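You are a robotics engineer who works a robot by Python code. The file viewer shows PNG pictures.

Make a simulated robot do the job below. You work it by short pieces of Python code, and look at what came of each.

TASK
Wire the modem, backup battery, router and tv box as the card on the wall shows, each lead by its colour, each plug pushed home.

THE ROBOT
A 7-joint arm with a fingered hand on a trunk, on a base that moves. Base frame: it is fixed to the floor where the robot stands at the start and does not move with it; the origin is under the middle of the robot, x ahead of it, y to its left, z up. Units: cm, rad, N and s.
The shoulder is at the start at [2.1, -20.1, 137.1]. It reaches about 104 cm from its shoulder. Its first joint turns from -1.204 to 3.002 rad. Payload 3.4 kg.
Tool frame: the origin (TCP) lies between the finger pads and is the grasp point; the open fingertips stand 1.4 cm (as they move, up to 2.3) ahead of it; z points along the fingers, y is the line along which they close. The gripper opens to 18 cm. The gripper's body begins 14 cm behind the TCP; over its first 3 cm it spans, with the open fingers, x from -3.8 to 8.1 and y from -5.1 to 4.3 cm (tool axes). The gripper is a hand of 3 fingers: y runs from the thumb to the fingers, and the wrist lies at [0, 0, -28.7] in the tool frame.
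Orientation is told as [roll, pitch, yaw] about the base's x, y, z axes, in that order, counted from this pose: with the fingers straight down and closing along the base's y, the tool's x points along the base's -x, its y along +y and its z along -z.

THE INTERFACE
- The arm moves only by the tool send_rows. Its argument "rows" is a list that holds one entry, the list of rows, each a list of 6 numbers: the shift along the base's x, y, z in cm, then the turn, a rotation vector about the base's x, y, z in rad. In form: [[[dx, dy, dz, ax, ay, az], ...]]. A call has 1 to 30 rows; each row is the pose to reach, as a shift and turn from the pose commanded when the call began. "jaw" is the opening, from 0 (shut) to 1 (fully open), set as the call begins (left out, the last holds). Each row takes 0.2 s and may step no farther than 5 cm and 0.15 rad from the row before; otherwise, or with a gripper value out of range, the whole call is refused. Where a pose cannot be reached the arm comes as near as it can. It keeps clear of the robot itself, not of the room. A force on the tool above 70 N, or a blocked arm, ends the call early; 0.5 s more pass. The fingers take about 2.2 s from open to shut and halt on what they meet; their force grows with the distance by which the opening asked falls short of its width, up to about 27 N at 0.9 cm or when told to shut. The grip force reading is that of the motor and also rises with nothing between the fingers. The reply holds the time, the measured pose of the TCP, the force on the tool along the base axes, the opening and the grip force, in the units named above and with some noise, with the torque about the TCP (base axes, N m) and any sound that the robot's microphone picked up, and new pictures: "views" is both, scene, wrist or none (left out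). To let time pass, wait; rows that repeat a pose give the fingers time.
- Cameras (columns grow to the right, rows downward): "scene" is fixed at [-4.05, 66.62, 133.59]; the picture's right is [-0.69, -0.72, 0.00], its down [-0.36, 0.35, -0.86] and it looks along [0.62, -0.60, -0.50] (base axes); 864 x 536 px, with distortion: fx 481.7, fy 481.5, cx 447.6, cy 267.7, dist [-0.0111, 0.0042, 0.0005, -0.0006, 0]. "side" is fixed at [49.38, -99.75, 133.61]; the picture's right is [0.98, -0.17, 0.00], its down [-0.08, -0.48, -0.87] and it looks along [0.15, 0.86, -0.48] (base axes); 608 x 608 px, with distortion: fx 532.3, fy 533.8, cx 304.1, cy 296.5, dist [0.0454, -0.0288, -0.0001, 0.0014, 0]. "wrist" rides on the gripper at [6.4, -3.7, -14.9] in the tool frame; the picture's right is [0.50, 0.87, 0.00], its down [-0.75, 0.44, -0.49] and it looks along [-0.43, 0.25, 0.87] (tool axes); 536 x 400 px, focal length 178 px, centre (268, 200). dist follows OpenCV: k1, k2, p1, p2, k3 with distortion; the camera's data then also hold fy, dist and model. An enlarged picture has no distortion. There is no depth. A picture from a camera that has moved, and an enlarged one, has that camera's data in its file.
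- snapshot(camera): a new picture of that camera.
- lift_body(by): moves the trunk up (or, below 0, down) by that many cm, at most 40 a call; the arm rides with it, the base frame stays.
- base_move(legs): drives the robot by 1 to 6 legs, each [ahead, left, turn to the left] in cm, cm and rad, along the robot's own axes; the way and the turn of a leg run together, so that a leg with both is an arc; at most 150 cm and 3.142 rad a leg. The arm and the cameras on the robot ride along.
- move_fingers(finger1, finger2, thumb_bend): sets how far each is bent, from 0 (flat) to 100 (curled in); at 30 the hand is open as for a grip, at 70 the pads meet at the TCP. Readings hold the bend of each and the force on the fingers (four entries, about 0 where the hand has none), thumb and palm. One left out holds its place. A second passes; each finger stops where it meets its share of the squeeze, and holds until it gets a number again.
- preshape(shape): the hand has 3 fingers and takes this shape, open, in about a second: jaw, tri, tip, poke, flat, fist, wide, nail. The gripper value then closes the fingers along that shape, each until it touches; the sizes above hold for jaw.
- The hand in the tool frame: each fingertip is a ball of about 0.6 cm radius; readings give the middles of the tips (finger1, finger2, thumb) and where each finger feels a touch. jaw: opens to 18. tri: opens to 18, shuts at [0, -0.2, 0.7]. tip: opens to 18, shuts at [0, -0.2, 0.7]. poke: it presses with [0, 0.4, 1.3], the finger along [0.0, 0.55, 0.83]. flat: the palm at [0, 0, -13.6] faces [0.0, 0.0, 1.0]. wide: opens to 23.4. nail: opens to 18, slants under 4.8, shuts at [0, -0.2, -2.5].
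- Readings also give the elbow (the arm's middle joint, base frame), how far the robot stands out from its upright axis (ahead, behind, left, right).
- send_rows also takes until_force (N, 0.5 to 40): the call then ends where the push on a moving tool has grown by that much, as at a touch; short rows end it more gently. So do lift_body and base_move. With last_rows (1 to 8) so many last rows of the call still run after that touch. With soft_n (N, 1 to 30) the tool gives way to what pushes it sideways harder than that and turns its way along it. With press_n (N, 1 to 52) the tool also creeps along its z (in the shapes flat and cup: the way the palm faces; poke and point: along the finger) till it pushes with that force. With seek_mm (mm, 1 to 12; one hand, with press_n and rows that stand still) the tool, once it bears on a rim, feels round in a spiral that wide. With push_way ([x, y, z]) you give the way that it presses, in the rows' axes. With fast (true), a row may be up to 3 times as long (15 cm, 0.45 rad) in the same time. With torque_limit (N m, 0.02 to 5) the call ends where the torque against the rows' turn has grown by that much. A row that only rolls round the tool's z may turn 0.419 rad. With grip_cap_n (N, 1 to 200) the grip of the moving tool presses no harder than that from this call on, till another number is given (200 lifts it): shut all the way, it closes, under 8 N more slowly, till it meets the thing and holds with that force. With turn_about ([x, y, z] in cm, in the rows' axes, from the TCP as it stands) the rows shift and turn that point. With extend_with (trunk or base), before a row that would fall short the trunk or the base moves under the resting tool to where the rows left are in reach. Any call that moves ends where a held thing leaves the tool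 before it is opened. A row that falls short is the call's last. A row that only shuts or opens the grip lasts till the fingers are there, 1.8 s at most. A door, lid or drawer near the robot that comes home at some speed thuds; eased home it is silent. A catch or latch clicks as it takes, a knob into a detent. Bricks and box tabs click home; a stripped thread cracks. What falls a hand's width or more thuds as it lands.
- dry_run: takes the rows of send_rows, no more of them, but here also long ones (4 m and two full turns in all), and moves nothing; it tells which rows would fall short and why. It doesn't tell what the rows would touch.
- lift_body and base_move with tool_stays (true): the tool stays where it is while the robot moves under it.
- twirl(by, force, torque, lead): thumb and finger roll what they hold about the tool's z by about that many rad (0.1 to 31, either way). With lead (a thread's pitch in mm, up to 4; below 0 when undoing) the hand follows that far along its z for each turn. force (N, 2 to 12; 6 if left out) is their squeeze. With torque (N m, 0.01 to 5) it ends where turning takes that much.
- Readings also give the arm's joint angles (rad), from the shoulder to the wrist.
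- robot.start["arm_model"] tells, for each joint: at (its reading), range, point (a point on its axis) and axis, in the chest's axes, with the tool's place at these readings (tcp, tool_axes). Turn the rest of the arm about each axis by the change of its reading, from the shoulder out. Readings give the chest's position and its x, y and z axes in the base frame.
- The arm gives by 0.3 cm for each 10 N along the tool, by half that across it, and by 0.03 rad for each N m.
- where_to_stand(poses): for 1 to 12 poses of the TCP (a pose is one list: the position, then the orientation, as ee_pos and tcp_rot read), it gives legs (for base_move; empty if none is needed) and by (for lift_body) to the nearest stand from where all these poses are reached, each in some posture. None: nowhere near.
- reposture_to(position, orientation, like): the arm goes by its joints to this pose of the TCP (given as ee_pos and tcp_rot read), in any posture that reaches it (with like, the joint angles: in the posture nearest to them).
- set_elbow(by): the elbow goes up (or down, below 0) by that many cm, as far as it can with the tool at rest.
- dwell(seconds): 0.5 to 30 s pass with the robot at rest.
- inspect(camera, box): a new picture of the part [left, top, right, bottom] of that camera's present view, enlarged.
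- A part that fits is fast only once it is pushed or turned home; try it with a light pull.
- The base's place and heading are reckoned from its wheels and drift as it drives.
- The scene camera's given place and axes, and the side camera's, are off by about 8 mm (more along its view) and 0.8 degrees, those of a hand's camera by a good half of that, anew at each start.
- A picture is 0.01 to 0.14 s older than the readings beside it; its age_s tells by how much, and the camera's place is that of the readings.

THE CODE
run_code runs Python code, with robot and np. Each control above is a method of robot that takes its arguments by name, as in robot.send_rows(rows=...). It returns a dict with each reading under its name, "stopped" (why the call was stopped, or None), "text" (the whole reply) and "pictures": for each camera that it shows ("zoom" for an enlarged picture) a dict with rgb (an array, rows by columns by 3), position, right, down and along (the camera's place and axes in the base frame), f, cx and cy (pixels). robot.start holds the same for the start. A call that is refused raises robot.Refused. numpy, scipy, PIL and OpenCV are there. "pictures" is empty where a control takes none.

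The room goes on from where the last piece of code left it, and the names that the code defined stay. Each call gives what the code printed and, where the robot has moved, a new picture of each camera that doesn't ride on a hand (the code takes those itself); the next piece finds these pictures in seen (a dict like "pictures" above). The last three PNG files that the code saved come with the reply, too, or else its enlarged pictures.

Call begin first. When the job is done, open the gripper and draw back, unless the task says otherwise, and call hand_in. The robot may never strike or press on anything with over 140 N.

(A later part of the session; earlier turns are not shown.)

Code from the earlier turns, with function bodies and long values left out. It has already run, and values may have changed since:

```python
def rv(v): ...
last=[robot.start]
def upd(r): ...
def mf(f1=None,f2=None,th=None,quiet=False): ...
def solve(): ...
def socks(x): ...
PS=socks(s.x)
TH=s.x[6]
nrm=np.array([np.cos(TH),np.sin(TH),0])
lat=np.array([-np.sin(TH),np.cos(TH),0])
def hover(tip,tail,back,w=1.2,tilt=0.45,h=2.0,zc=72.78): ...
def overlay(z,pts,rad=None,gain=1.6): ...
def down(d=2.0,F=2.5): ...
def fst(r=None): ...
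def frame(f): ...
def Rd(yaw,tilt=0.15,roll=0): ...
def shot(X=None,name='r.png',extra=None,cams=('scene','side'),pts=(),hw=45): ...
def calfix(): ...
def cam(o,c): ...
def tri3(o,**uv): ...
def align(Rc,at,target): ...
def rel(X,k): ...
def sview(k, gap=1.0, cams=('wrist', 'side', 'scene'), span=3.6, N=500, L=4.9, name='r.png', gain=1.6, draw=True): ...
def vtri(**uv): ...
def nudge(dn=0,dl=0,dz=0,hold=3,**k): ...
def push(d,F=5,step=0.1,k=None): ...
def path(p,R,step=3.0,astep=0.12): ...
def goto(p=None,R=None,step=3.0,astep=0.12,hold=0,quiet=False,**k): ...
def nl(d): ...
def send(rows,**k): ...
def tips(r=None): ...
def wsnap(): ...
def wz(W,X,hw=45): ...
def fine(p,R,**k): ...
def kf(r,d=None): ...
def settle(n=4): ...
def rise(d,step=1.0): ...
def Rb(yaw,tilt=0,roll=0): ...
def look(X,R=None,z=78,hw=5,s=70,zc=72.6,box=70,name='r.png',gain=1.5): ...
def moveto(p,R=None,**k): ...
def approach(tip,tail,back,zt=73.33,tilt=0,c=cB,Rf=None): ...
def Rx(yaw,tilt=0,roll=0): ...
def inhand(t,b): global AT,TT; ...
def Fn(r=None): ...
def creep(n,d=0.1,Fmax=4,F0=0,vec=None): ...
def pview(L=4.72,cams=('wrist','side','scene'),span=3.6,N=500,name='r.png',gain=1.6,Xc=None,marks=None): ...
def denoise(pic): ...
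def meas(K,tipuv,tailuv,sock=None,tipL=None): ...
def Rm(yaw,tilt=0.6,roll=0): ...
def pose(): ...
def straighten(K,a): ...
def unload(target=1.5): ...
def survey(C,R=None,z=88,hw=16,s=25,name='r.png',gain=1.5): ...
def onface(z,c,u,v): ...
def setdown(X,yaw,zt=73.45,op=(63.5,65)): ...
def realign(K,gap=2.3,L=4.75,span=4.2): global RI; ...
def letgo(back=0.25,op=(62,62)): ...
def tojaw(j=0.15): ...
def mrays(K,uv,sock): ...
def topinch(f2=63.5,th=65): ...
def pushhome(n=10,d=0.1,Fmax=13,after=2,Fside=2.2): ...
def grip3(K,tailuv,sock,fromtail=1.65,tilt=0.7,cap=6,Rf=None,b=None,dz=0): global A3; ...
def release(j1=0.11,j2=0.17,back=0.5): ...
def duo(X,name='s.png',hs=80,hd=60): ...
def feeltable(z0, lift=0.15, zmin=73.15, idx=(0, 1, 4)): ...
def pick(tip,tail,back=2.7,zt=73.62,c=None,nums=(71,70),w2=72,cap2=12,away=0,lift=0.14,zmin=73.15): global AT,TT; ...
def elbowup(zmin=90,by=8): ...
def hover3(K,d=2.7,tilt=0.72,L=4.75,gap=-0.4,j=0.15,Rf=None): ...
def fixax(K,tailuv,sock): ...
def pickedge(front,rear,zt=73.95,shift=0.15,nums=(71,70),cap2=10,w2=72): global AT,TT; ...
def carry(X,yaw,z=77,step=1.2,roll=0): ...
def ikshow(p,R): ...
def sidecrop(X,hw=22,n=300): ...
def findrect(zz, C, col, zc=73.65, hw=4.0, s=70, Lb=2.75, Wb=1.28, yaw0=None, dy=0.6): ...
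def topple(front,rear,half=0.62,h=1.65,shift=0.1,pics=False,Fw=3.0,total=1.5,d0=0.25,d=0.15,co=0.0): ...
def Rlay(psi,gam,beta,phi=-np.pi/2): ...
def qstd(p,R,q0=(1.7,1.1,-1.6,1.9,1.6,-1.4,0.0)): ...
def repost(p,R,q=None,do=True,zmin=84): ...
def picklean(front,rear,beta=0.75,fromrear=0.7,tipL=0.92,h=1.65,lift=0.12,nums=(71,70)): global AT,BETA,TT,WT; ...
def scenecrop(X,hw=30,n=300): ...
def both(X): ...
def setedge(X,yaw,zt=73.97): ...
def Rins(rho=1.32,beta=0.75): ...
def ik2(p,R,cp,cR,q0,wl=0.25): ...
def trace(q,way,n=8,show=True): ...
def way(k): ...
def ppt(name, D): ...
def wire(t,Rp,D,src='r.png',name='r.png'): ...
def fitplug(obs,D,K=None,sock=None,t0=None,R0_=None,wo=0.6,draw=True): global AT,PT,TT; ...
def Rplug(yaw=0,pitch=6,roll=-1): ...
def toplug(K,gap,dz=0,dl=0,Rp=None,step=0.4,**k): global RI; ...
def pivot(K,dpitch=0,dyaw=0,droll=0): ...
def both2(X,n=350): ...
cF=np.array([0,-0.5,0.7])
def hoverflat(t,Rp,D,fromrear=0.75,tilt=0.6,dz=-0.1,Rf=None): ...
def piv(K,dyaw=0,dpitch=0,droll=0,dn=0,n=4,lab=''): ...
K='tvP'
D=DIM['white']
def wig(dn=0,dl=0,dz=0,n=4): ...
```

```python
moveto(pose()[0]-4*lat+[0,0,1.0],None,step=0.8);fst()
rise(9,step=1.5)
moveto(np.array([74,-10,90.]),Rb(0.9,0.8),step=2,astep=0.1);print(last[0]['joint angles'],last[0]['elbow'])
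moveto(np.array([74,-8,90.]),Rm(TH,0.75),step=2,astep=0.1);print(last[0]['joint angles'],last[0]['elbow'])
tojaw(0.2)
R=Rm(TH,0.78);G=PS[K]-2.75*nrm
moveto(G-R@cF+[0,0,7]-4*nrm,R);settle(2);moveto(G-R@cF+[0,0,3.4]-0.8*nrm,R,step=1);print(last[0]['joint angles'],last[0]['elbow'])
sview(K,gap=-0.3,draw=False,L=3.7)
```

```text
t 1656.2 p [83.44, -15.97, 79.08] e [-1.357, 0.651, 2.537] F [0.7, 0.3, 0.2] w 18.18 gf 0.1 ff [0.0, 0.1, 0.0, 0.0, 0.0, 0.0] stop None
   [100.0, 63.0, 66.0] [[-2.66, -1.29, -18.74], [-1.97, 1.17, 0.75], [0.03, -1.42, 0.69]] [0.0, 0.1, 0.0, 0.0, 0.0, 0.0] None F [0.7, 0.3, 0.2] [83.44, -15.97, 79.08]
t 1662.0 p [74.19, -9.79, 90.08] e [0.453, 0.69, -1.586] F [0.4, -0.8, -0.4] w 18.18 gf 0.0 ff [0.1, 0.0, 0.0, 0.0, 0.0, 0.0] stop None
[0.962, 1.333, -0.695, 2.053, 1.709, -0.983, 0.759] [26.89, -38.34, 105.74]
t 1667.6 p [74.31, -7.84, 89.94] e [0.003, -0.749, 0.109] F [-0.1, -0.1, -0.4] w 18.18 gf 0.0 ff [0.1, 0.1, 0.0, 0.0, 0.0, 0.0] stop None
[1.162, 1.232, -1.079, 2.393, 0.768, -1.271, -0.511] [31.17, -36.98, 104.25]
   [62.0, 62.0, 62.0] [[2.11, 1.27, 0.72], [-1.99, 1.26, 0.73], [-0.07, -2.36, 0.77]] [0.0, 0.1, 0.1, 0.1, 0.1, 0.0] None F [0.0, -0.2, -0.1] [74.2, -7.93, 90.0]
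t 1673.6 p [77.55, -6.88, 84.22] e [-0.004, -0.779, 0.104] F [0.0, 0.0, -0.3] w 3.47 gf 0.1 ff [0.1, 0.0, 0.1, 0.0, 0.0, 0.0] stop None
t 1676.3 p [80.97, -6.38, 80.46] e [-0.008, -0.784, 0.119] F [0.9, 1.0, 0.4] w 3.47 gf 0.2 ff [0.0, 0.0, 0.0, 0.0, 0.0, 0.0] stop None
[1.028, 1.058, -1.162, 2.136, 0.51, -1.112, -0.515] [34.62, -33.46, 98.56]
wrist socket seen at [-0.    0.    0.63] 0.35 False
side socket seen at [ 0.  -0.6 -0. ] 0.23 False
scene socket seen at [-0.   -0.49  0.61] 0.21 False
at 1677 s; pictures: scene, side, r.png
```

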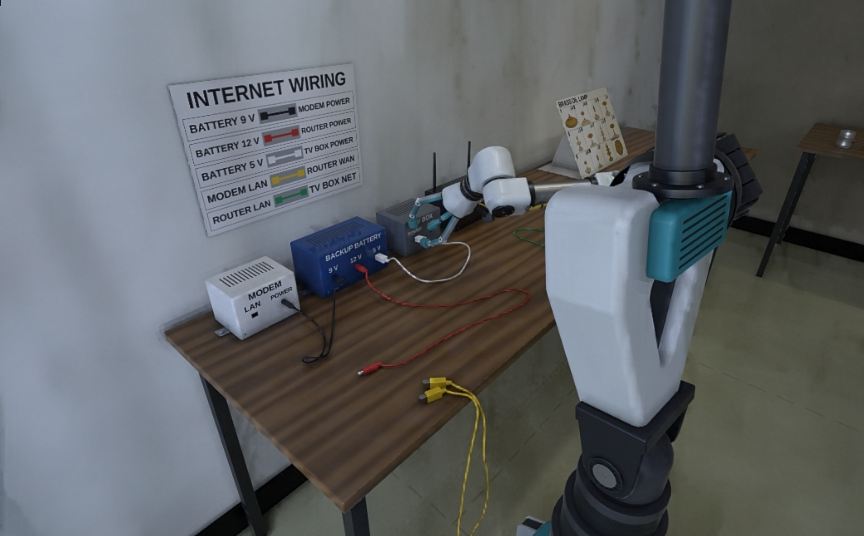

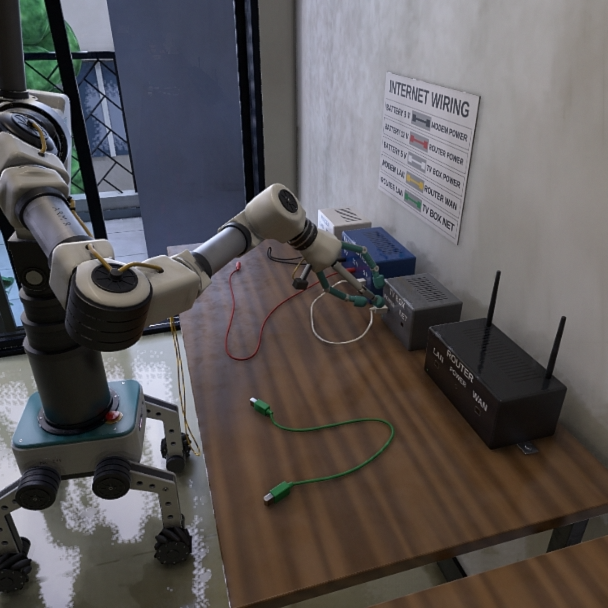

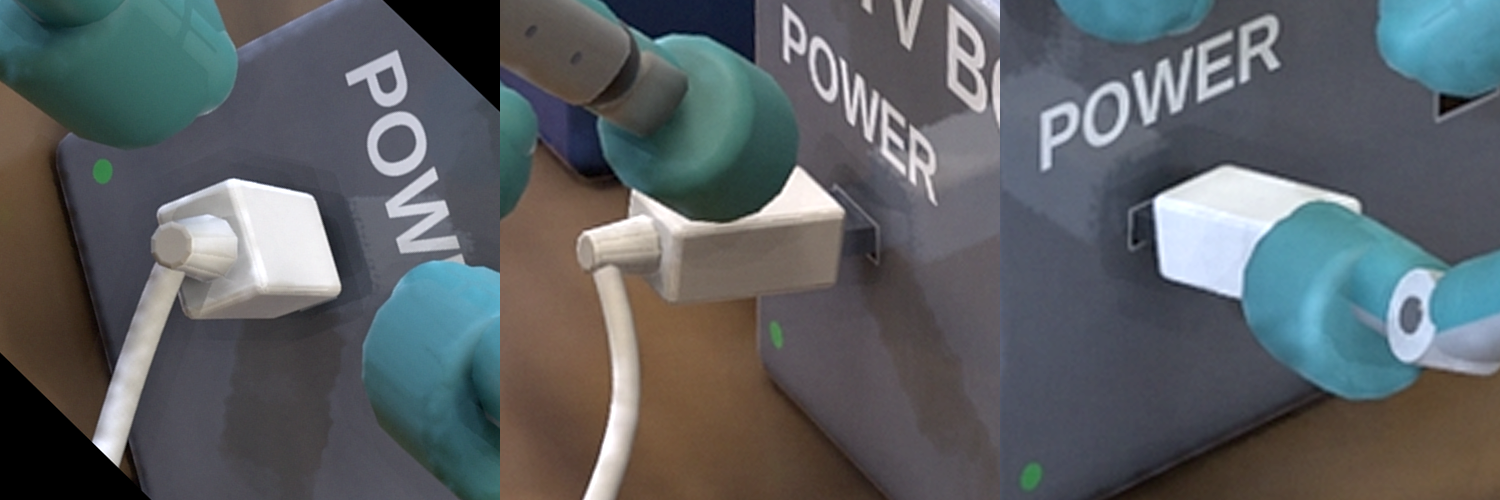

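```python
obs={'wrist':dict(rlt=(232,180),flt=(304,184),frt=(341,292),rrt=(269,292),rrb=(190,317),rlb=(158,214)),
'side':dict(frt=(844,211),frb=(835,285),rrb=(672,302),rrt=(679,226),flt=(800,166)),
'scene':dict(flt=(1153,199),frt=(1228,166),flb=(1161,277),rrt=(1361,200))}
sock={'side':(857,223.5),'scene':(1164,214)}
t,Rp=fitplug(obs,D,K,sock=sock,t0=PS[K])
def gripflat(t,Rp,D,fromrear=0.55,tilt=0.78,dz=-0.15,back=0.3,Rf=None):
    Rf=Rf or Rm;a=Rp[:,0];G=t-(D['tl']+D['L']-fromrear)*a+[0,0,dz];R=Rp@rv([0,0,-TH])@Rf(TH,tilt)
    moveto(G-R@cF+[0,0,2.6]-(back+0.3)*nrm,R,step=0.7,astep=0.06);moveto(G-R@cF-back*nrm,R,step=0.4,hold=1);fst()
    return G,R
print(t,Rp)
```

```text
tip [ 0.31  0.05 -0.01] yaw,pitch(down+),roll(left up+) [ 1.02  8.01 -1.11] rms 2.6 offs [-3. 10. -0. -0. -0.  0.]
in hand TT [-0.32 -0.43  5.81] a [-0.6   0.01  0.8 ] n [-0.8   0.02 -0.6 ]
[85.05 -6.43 76.64] [[ 0.98 -0.13  0.14]
 [ 0.12  0.99  0.04]
 [-0.14 -0.02  0.99]]
at 1677 s; pictures: w.png
```

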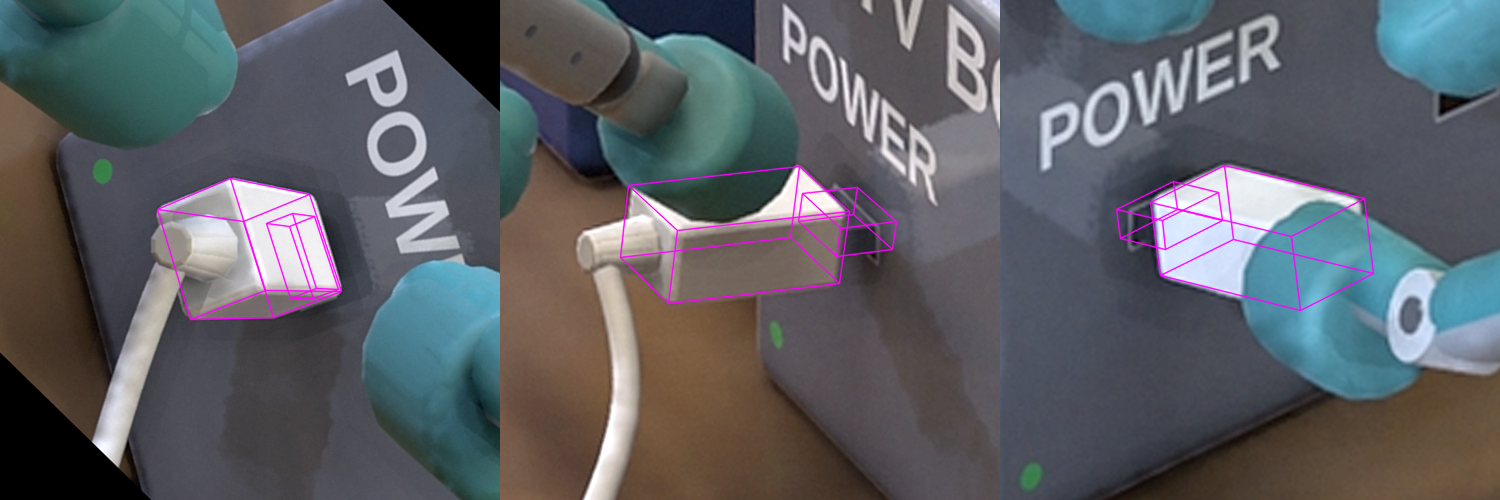

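```python
def gripflat(t,Rp,D,fromrear=0.55,tilt=0.78,dz=-0.15,back=0.3,Rf=None):
    Rf=Rf or Rm;a=Rp[:,0];G=t-(D['tl']+D['L']-fromrear)*a+[0,0,dz];R=Rf(np.arctan2(a[1],a[0]),tilt)
    moveto(G-R@cF+[0,0,2.6]-(back+0.3)*nrm,R,step=0.7,astep=0.06);moveto(G-R@cF-back*nrm,R,step=0.4,hold=1);fst()
    return G,R
G,R=gripflat(t,Rp,D,tilt=0.75)
send([[0]*6]*4,jaw=0.16);fst()
moveto(G-R@cF,R,step=0.15,hold=1);fst()
sview(K,gap=-0.3,draw=False,L=3.7)
```

```text
t 1677.5 p [80.9, -6.38, 80.06] e [0.006, -0.753, 0.127] F [-0.2, -0.4, 0.2] w 3.47 gf 0.0 ff [0.0, 0.0, 0.0, 0.0, 0.0, 0.1] stop None
t 1679.3 p [81.44, -6.19, 77.39] e [0.001, -0.745, 0.121] F [-0.2, 0.7, 0.2] w 3.47 gf 0.1 ff [0.0, 0.0, 0.0, 0.0, 0.0, 0.0] stop None
   [62.0, 62.0, 62.0] [[2.11, 1.27, 0.72], [-1.99, 1.26, 0.73], [-0.07, -2.36, 0.77]] [0.0, 0.0, 0.0, 0.0, 0.0, 0.0] None F [-0.2, 0.7, 0.2] [81.44, -6.19, 77.39]
   [64.0, 64.0, 63.0] [[1.81, 0.91, 0.75], [-1.75, 0.97, 0.68], [-0.04, -2.09, 0.71]] [0.1, 0.1, 0.0, 0.0, 0.0, 0.0] None F [-0.8, -0.6, 0.5] [81.44, -6.23, 77.4]
t 1681.8 p [81.52, -6.1, 77.43] e [-0.008, -0.751, 0.136] F [0.3, 1.1, -0.2] w 2.95 gf 0.0 ff [0.1, 0.0, 0.0, 0.1, 0.0, 0.0] stop None
   [64.0, 64.0, 63.0] [[1.81, 0.91, 0.75], [-1.81, 0.97, 0.69], [-0.04, -2.09, 0.71]] [0.1, 0.0, 0.0, 0.1, 0.0, 0.0] None F [0.3, 1.1, -0.2] [81.52, -6.1, 77.43]
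wrist socket seen at [ 0.   -0.03  0.69] 0.38 False
side socket seen at [-0.   -0.51  0.  ] 0.21 False
scene socket seen at [ 0.   -0.6   0.59] 0.2 False
at 1682 s; pictures: scene, side, r.png
```

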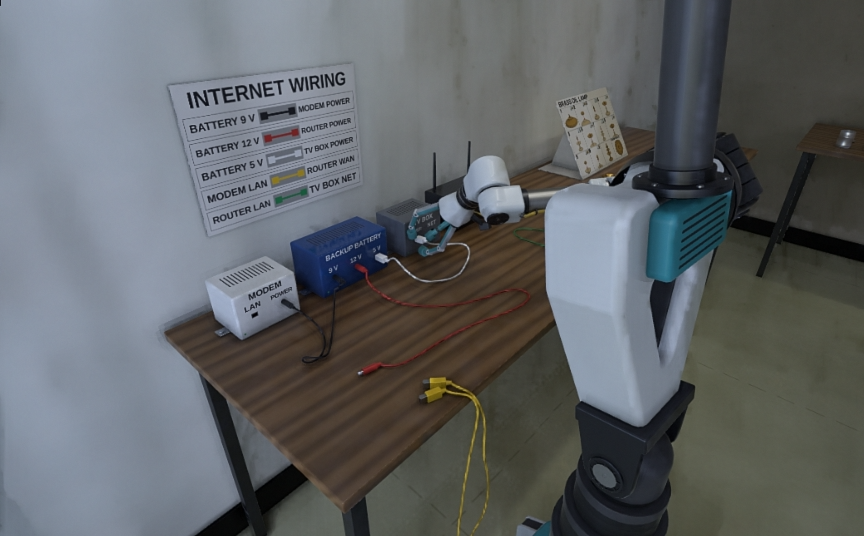

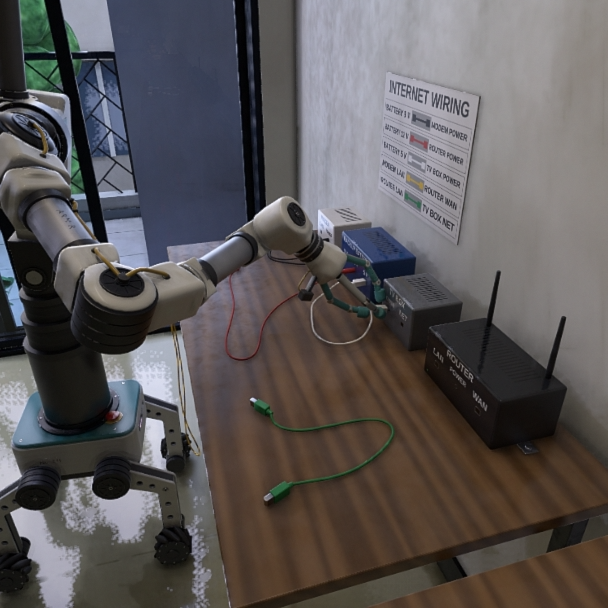

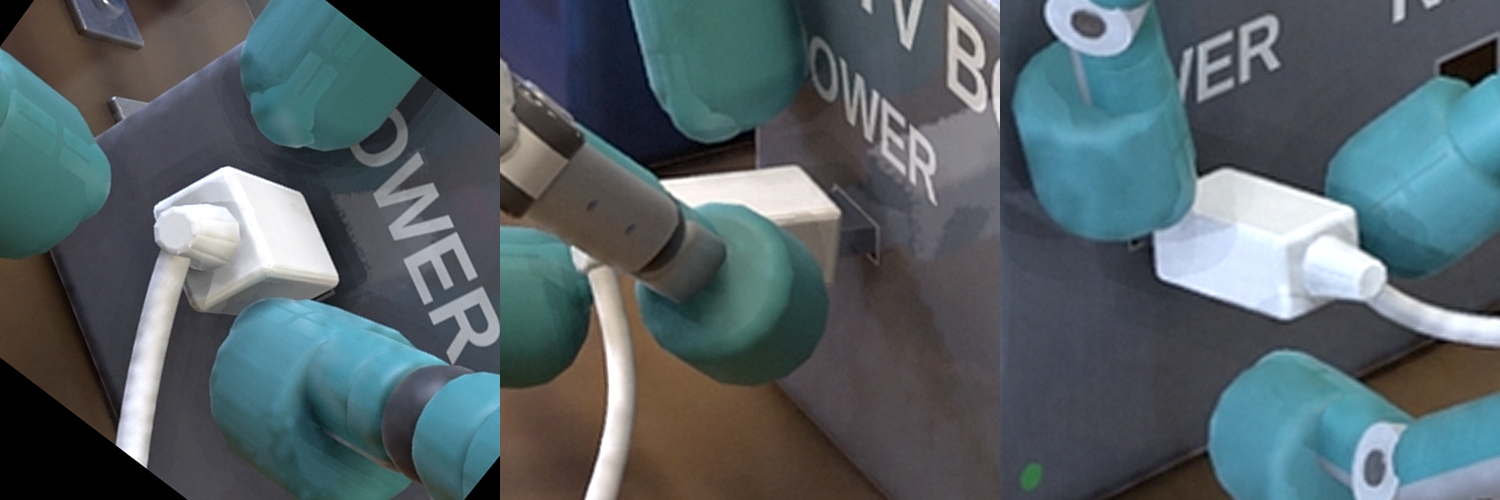

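```python
r=send([[0]*6]*4,jaw=0.0,grip_cap_n=6);upd(robot.dwell(seconds=1));fst();print(Fn())
sview(K,gap=-0.3,draw=False,L=3.7)
```

```text
[67.0, 67.0, 65.0] [[1.13, 0.74, 0.62], [-1.15, 0.68, 0.63], [0.06, -1.71, 0.68]] [3.4, 2.2, 0.0, 0.1, 4.1, 0.1] [[0.91, 0.4, 0.77], [-0.83, 0.36, 0.79], [0.0, -1.32, 0.64]] F [-1.0, 0.0, -0.5] [81.5, -6.1, 77.43]
[-0.47 -0.23 -0.09]
wrist socket seen at [-0.   -0.4   0.69] 0.41 False
side socket seen at [-0.   -0.41  0.  ] 0.23 False
scene socket seen at [ 0.   -0.6  -0.79] 0.17 False
at 1685 s; pictures: scene, side, r.png
```

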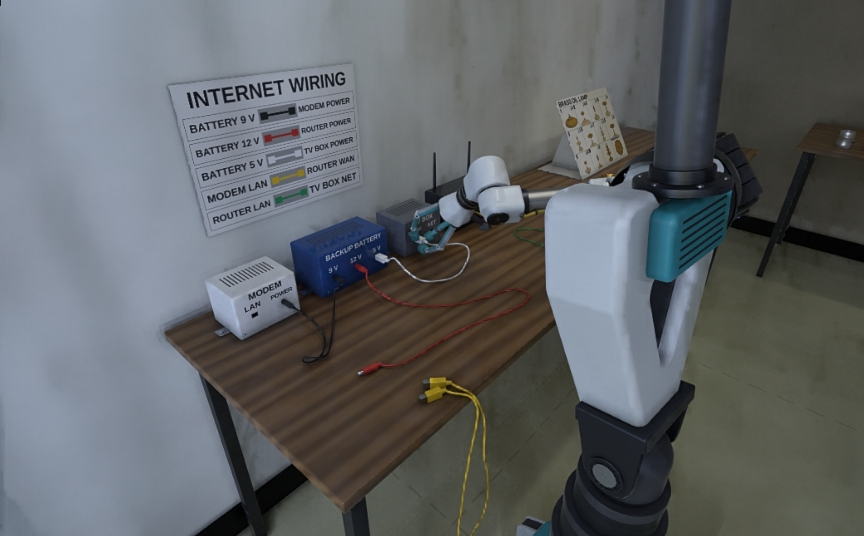

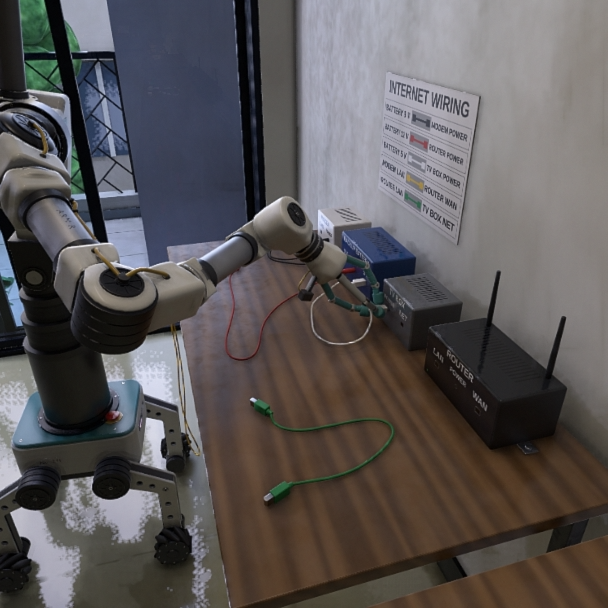

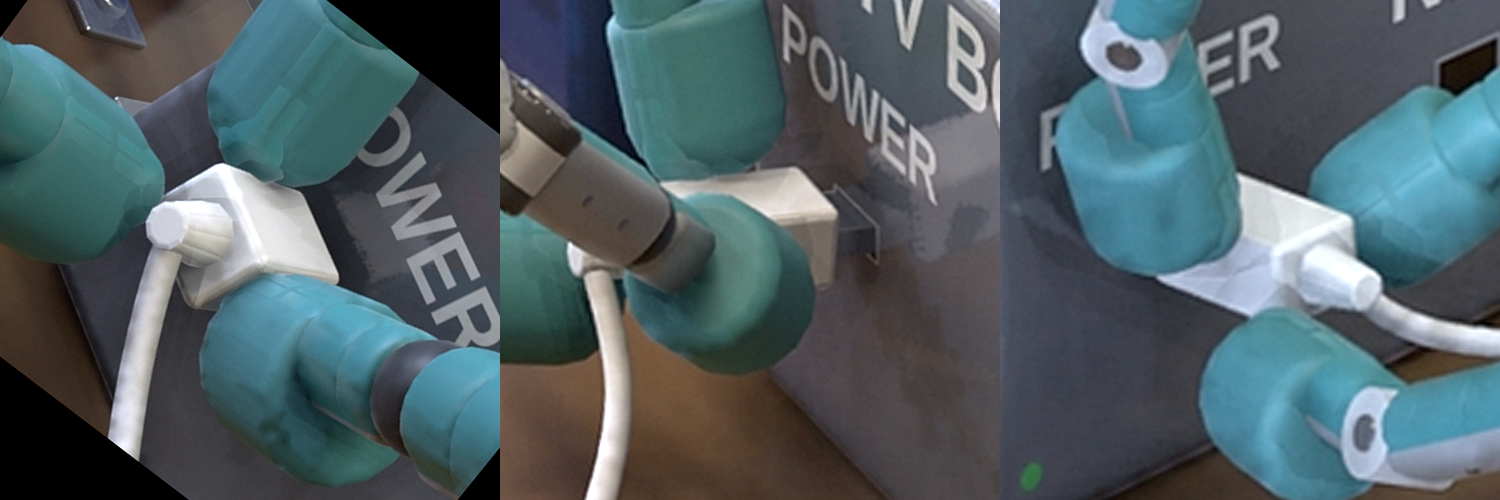

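```python
obs={'wrist':dict(rlt=(221,164),frt=(339,279),rrt=(258,270),rrb=(191,307),rlb=(158,199)),
'side':dict(frt=(838,214),frb=(833,284),flt=(797,167)),
'scene':dict(rrt=(1355,215),rlt=(1277,254),flb=(1159,281))}
t,Rp=fitplug(obs,D,K,sock=sock,t0=PS[K])
```

```text
tip [ 0.32  0.03 -0.  ] yaw,pitch(down+),roll(left up+) [-2.62  4.49 -0.31] rms 2.7 offs [ 2.  8. -0. -0. -0.  0.]
in hand TT [-2.11 -0.55  3.04] a [-0.68 -0.07  0.73] n [-0.74 -0.   -0.68]
at 1685 s; pictures: w.png
```

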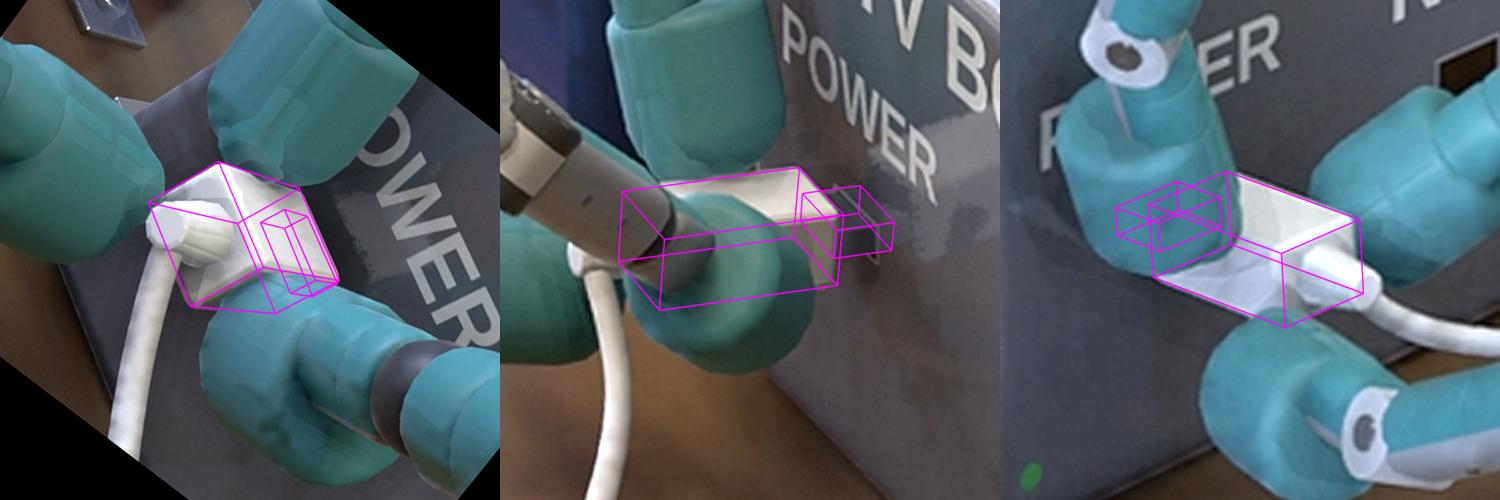

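```python
piv(K,2.4,-3.5,0,dn=0.08);fst()
r=send([[0]*6]*4,jaw=0.0,grip_cap_n=12);upd(robot.dwell(seconds=0.8));fst();print(Fn())
sview(K,gap=-0.3,draw=False,L=3.7)
```

```text
(2.4, -3.5, 0, 0.08) [-1.64 -0.07  0.21]  
   [67.0, 67.0, 65.0] [[1.13, 0.74, 0.62], [-0.98, 0.67, 0.7], [0.06, -1.71, 0.68]] [3.5, 2.2, 0.0, 0.0, 4.3, 0.1] [[0.91, 0.36, 0.8], [-0.82, 0.29, 0.76], [0.05, -1.3, 0.7]] F [-1.6, 0.5, 0.8] [81.47, -6.22, 77.19]
   [68.0, 68.0, 65.0] [[0.96, 0.68, 0.57], [-1.07, 0.61, 0.57], [0.05, -1.66, 0.74]] [6.7, 5.8, 0.0, 0.0, 9.1, 0.1] [[0.9, 0.44, 0.76], [-0.77, 0.24, 0.81], [0.01, -1.27, 0.72]] F [-0.8, 0.3, -0.6] [81.47, -6.21, 77.18]
[-1.5   0.33 -0.02]
wrist socket seen at [-0.   -0.28  0.63] 0.41 False
side socket seen at [-0.   -0.06  0.66] 0.23 False
scene socket seen at [-0.  -0.   0.8] 0.21 False
at 1688 s; pictures: scene, side, r.png
```

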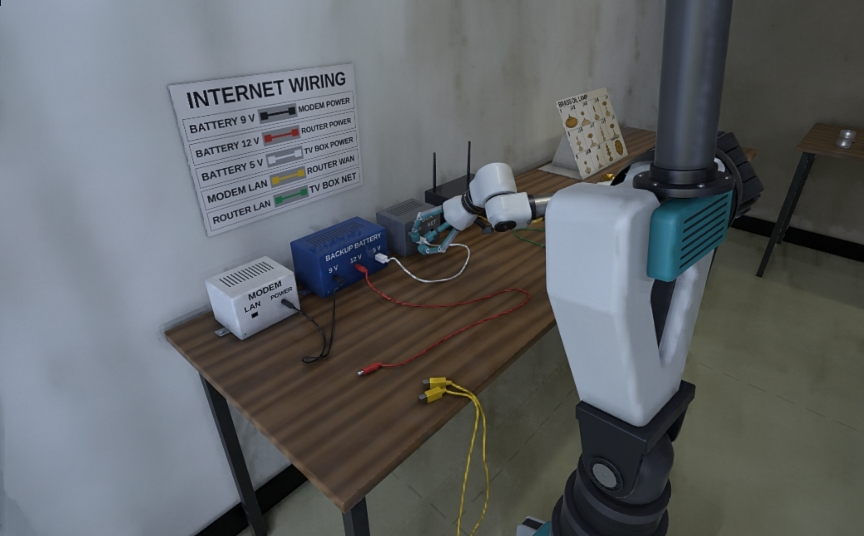

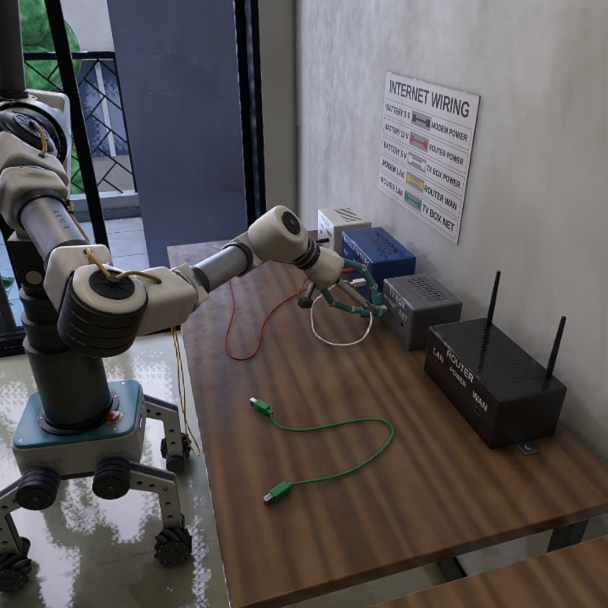

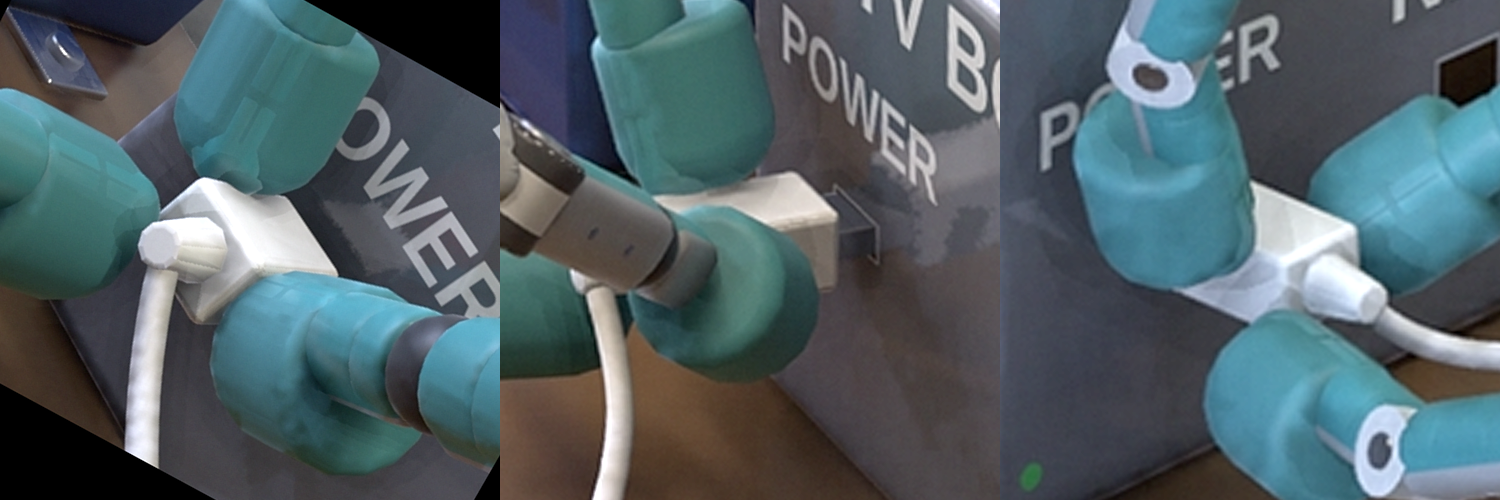

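```python
obs={'wrist':dict(rlt=(202,178),frt=(337,272),rrt=(257,273),rrb=(199,323),flt=(286,194)),
'side':dict(frt=(838,214),frb=(835,287),flt=(794,171)),
'scene':dict(rrt=(1358,226),rlt=(1281,267))}
t,Rp=fitplug(obs,D,K,sock=sock,t0=PS[K],draw=False)
r=send([[0]*6]*4,jaw=0.0,grip_cap_n=20);upd(robot.dwell(seconds=0.8));fst();print(Fn())
pushhome(12,Fmax=12.5,Fside=4)
sview(K,gap=-0.3,draw=False,L=3.7)
```

```text
tip [0.35 0.05 0.03] yaw,pitch(down+),roll(left up+) [-1.38  0.83 -2.03] rms 2.3 offs [ 3. 12. -0.  0. -0. -0.]
in hand TT [-2.11 -0.55  3.  ] a [-0.68 -0.08  0.73] n [-0.74  0.03 -0.68]
   [68.0, 68.0, 65.0] [[1.0, 0.65, 0.61], [-0.89, 0.57, 0.58], [-0.01, -1.61, 0.65]] [10.3, 9.8, 0.0, 0.1, 15.0, 0.0] [[0.75, 0.46, 0.75], [-0.75, 0.29, 0.69], [-0.03, -1.29, 0.77]] F [-2.0, 0.6, -0.3] [81.47, -6.2, 77.17]
[-1.13  0.47  0.3 ]
0.1 F [-3.24  0.73  0.18] [[-0.78, 0.64, 0.57], [-0.01, -1.61, 0.65]] [15.5, 14.4, 22.5]  
0.2 F [-5.14  1.13 -0.28] [[-0.78, 0.64, 0.57], [-0.01, -1.61, 0.65]] [15.6, 14.5, 22.8]  
0.3 F [-6.21  0.47  0.59] [[-0.53, 0.53, 0.45], [-0.01, -1.74, 0.64]] [13.0, 15.1, 24.9]  
0.4 F [-6.61  0.16  1.  ] [[-0.53, 0.53, 0.45], [-0.01, -1.74, 0.64]] [13.6, 15.4, 25.9]  
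0.5 F [-8.4  -0.32  0.61] [[-0.53, 0.53, 0.45], [0.02, -1.81, 0.58]] [14.4, 15.1, 27.0]  
0.6 F [-9.7   0.09  1.12] [[-0.54, 0.54, 0.52], [0.02, -1.81, 0.58]] [14.4, 15.0, 26.5]  
0.7 F [-10.47   0.37   0.9 ] [[-0.44, 0.43, 0.53], [0.02, -1.81, 0.58]] [14.5, 14.7, 26.2]  
0.8 F [-12.02  -0.39   1.21] [[-0.58, 0.37, 0.44], [0.02, -1.81, 0.58]] [14.4, 14.6, 26.4]  
0.9 F [-13.77   0.87   1.09] [[-0.58, 0.37, 0.44], [0.02, -1.81, 0.58]] [14.5, 15.4, 26.4]  
wrist socket seen at [ 0.   -0.02  0.68] 0.36 False
side socket seen at [-0.   -0.01 -0.36] 0.15 False
scene socket seen at [-0.   -0.27  0.65] 0.32 False
at 1698 s; pictures: scene, side, r.png
```

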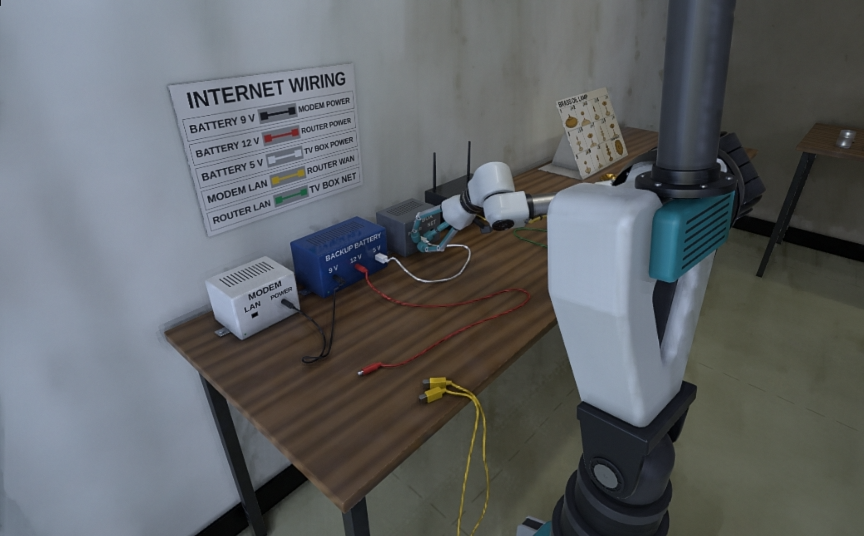

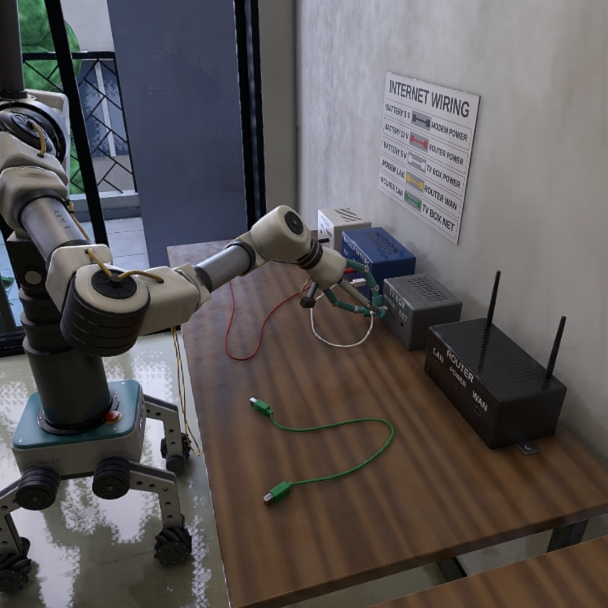

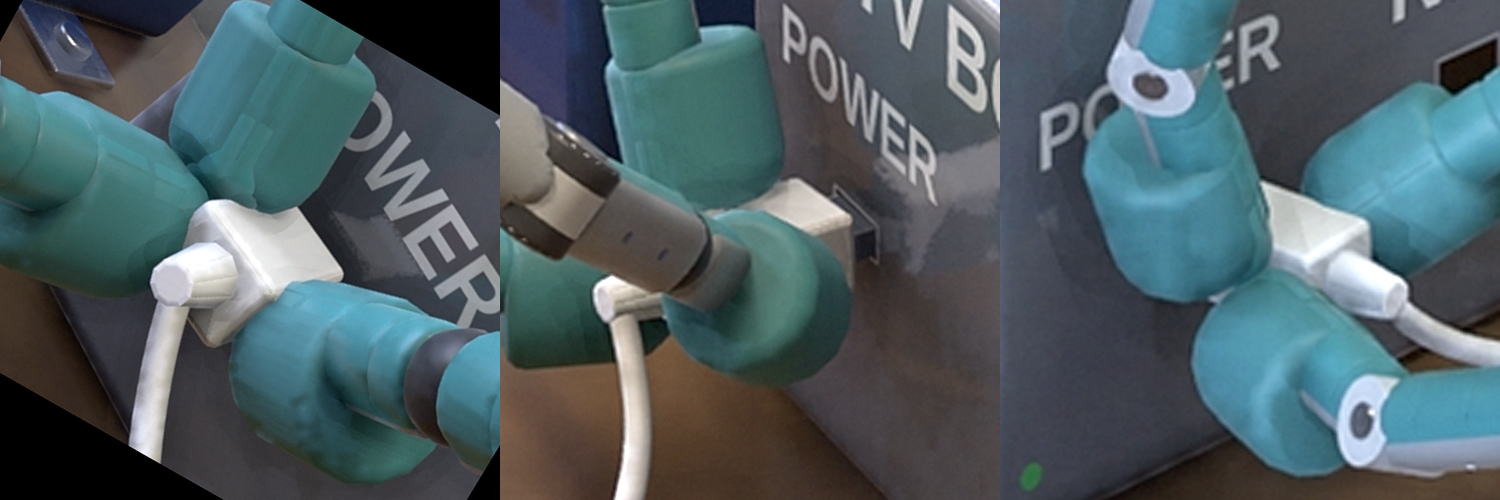

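```python
obs={'wrist':dict(rlt=(208,200),frt=(343,275),rrt=(277,290),rrb=(211,347),flt=(298,207)),
'side':dict(frt=(853,217),flt=(795,178)),
'scene':dict(rrt=(1368,223),rlt=(1308,264))}
t,Rp=fitplug(obs,D,K,sock=sock,t0=PS[K])
```

```text
tip [ 0.42 -0.01  0.03] yaw,pitch(down+),roll(left up+) [ 4.52 -0.71 -3.16] rms 4.0 offs [ 2.  4. -0. -0. -0.  0.]
in hand TT [-1.96 -0.62  2.78] a [-0.7   0.02  0.71] n [-0.71  0.05 -0.7 ]
at 1698 s; pictures: w.png
```

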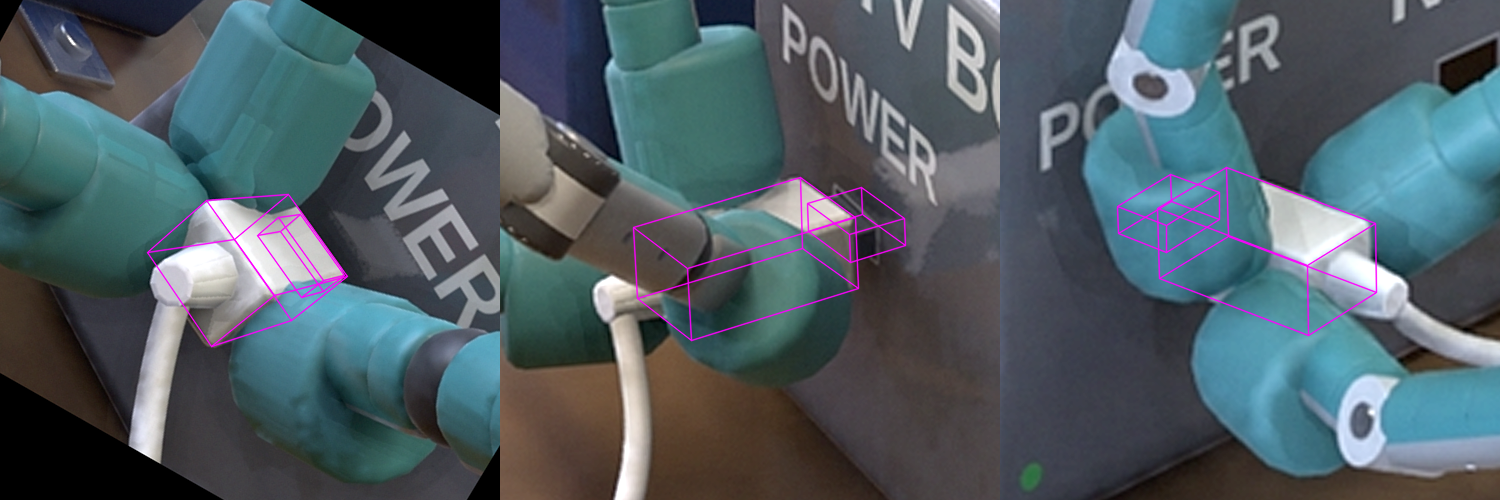

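```python
sn=False
for a in [(-2,0,1.5),(-2,1,1.5),(0,2,0),(0,-2,0),(0,-2,0),(0,2,0)]:
    sn=piv(K,*a)
    if sn: break
fst()
sview(K,gap=-0.3,draw=False,L=3.7)
```

```text
(-2, 0, 1.5, 0) [-14.52  -0.01   1.23]  
 (-2, 1, 1.5, 0) [-12.7   -1.48   1.1 ]  
 (0, 2, 0, 0) [-13.42  -0.76   0.91]  
 (0, -2, 0, 0) [-13.35  -0.86   1.12]  
 (0, -2, 0, 0) [-12.    -0.56   0.76]  
 (0, 2, 0, 0) [-13.18  -1.21   0.97]  
   [70.0, 71.0, 63.0] [[0.71, 0.3, 0.48], [-0.51, 0.45, 0.29], [-0.01, -1.94, 0.55]] [14.5, 15.7, 0.0, 0.0, 28.6, 0.0] [[0.69, -0.12, 0.57], [-0.38, 0.07, 0.75], [0.03, -1.61, 0.63]] F [-13.6, -2.1, 1.0] [82.08, -6.07, 77.21]
wrist socket seen at [-0.   -0.12  0.6 ] 0.36 False
side socket seen at [ 0.   -0.03 -0.25] 0.16 False
scene socket seen at [ 0.   -0.55  0.13] 0.05 False
at 1706 s; pictures: scene, side, r.png
```

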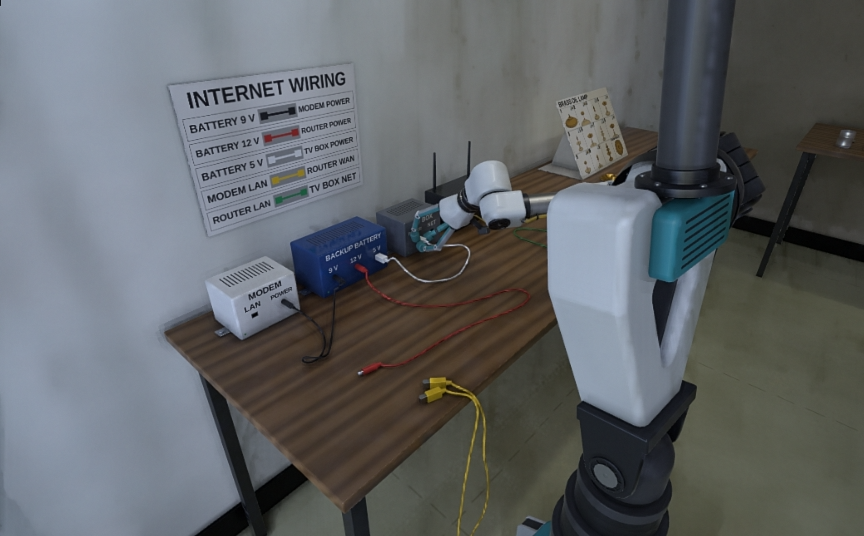

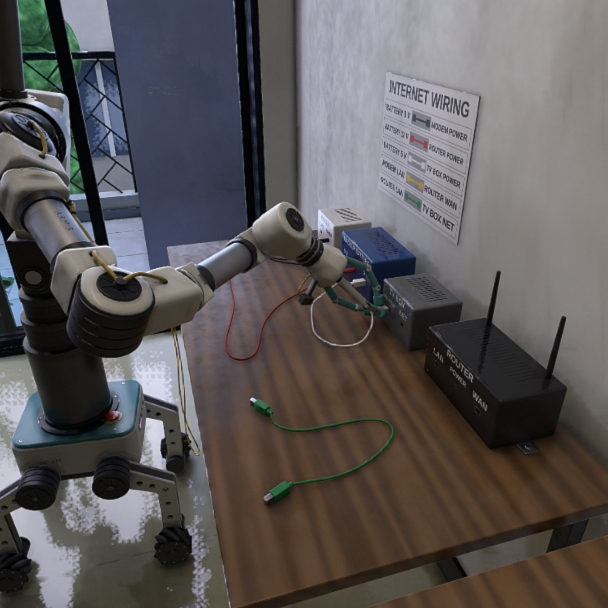

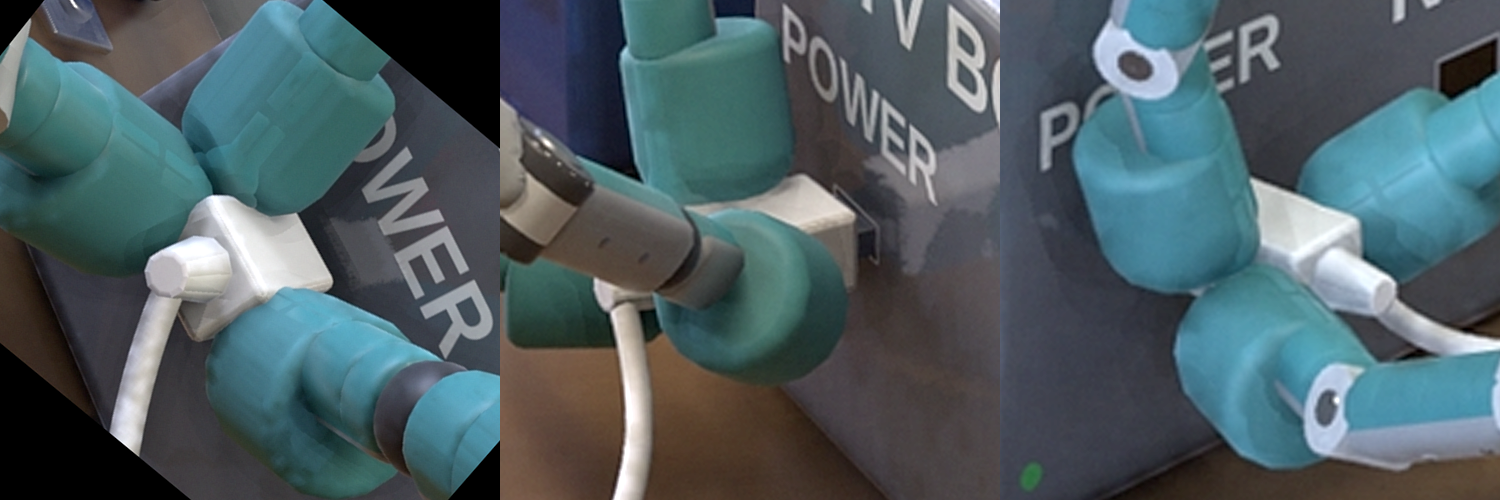

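```python
obs={'wrist':dict(rlt=(213,195),frt=(332,283),rrt=(263,296),rrb=(197,341),flt=(296,211)),
'side':dict(frt=(857,215),flt=(803,174),frb=(857,287)),
'scene':dict(rrt=(1359,220),rlt=(1296,259))}
t,Rp=fitplug(obs,D,K,sock=sock,t0=PS[K])
```

```text
tip [ 0.51 -0.03  0.05] yaw,pitch(down+),roll(left up+) [ 2.46 -0.5  -1.56] rms 4.0 offs [-6.  6. -0. -0. -0. -0.]
in hand TT [-2.02 -0.62  2.84] a [-0.71  0.06  0.71] n [-0.7   0.07 -0.71]
at 1706 s; pictures: w.png
```

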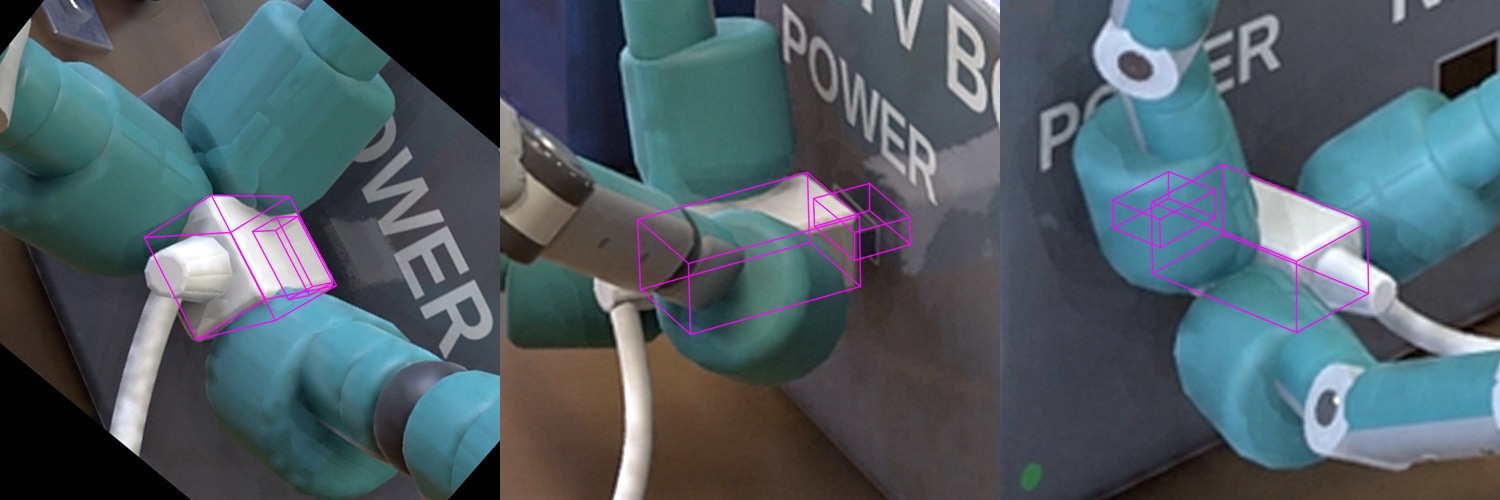

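```python
sn=piv(K,-2,0.5,1)
if not sn: sn=pushhome(3,Fmax=15.5,Fside=4) is not None
if not sn:
    for a in [(0,2,0),(0,2,0),(0,-2,0),(0,-2,0),(0,-2,0),(0,2,0)]:
        sn=piv(K,*a)
        if sn: break
fst()
sview(K,gap=-0.3,draw=False,L=3.7)
```

```text
(-2, 0.5, 1, 0) [-9.34 -0.57  0.3 ]  
0.1 F [-9.45  0.06  0.04] [[-0.51, 0.45, 0.29], [-0.01, -1.94, 0.55]] [14.5, 15.6, 27.9]  
0.2 F [-9.05  0.06  0.96] [[-0.42, 0.42, 0.53], [-0.01, -1.94, 0.55]] [14.5, 15.7, 27.6]  ['heard: snap']
0.3 F [-8.99 -0.14  0.88] [[-0.42, 0.42, 0.53], [-0.01, -1.94, 0.55]] [14.6, 15.7, 27.6]  
   [70.0, 70.0, 63.0] [[0.71, 0.3, 0.48], [-0.42, 0.42, 0.53], [-0.01, -1.94, 0.55]] [14.6, 15.7, 0.0, 0.0, 27.6, 0.1] [[0.71, 0.01, 0.55], [-0.37, 0.03, 0.79], [0.08, -1.61, 0.58]] F [-9.5, -0.4, 0.0] [82.44, -6.04, 77.31]
wrist socket seen at [ 0.   -0.13  0.75] 0.34 False
side socket seen at [ 0.   -0.6   0.22] 0.16 False
scene socket seen at [ 0.  -0.6 -0.8] 0.16 False
at 1709 s; pictures: scene, side, r.png
```

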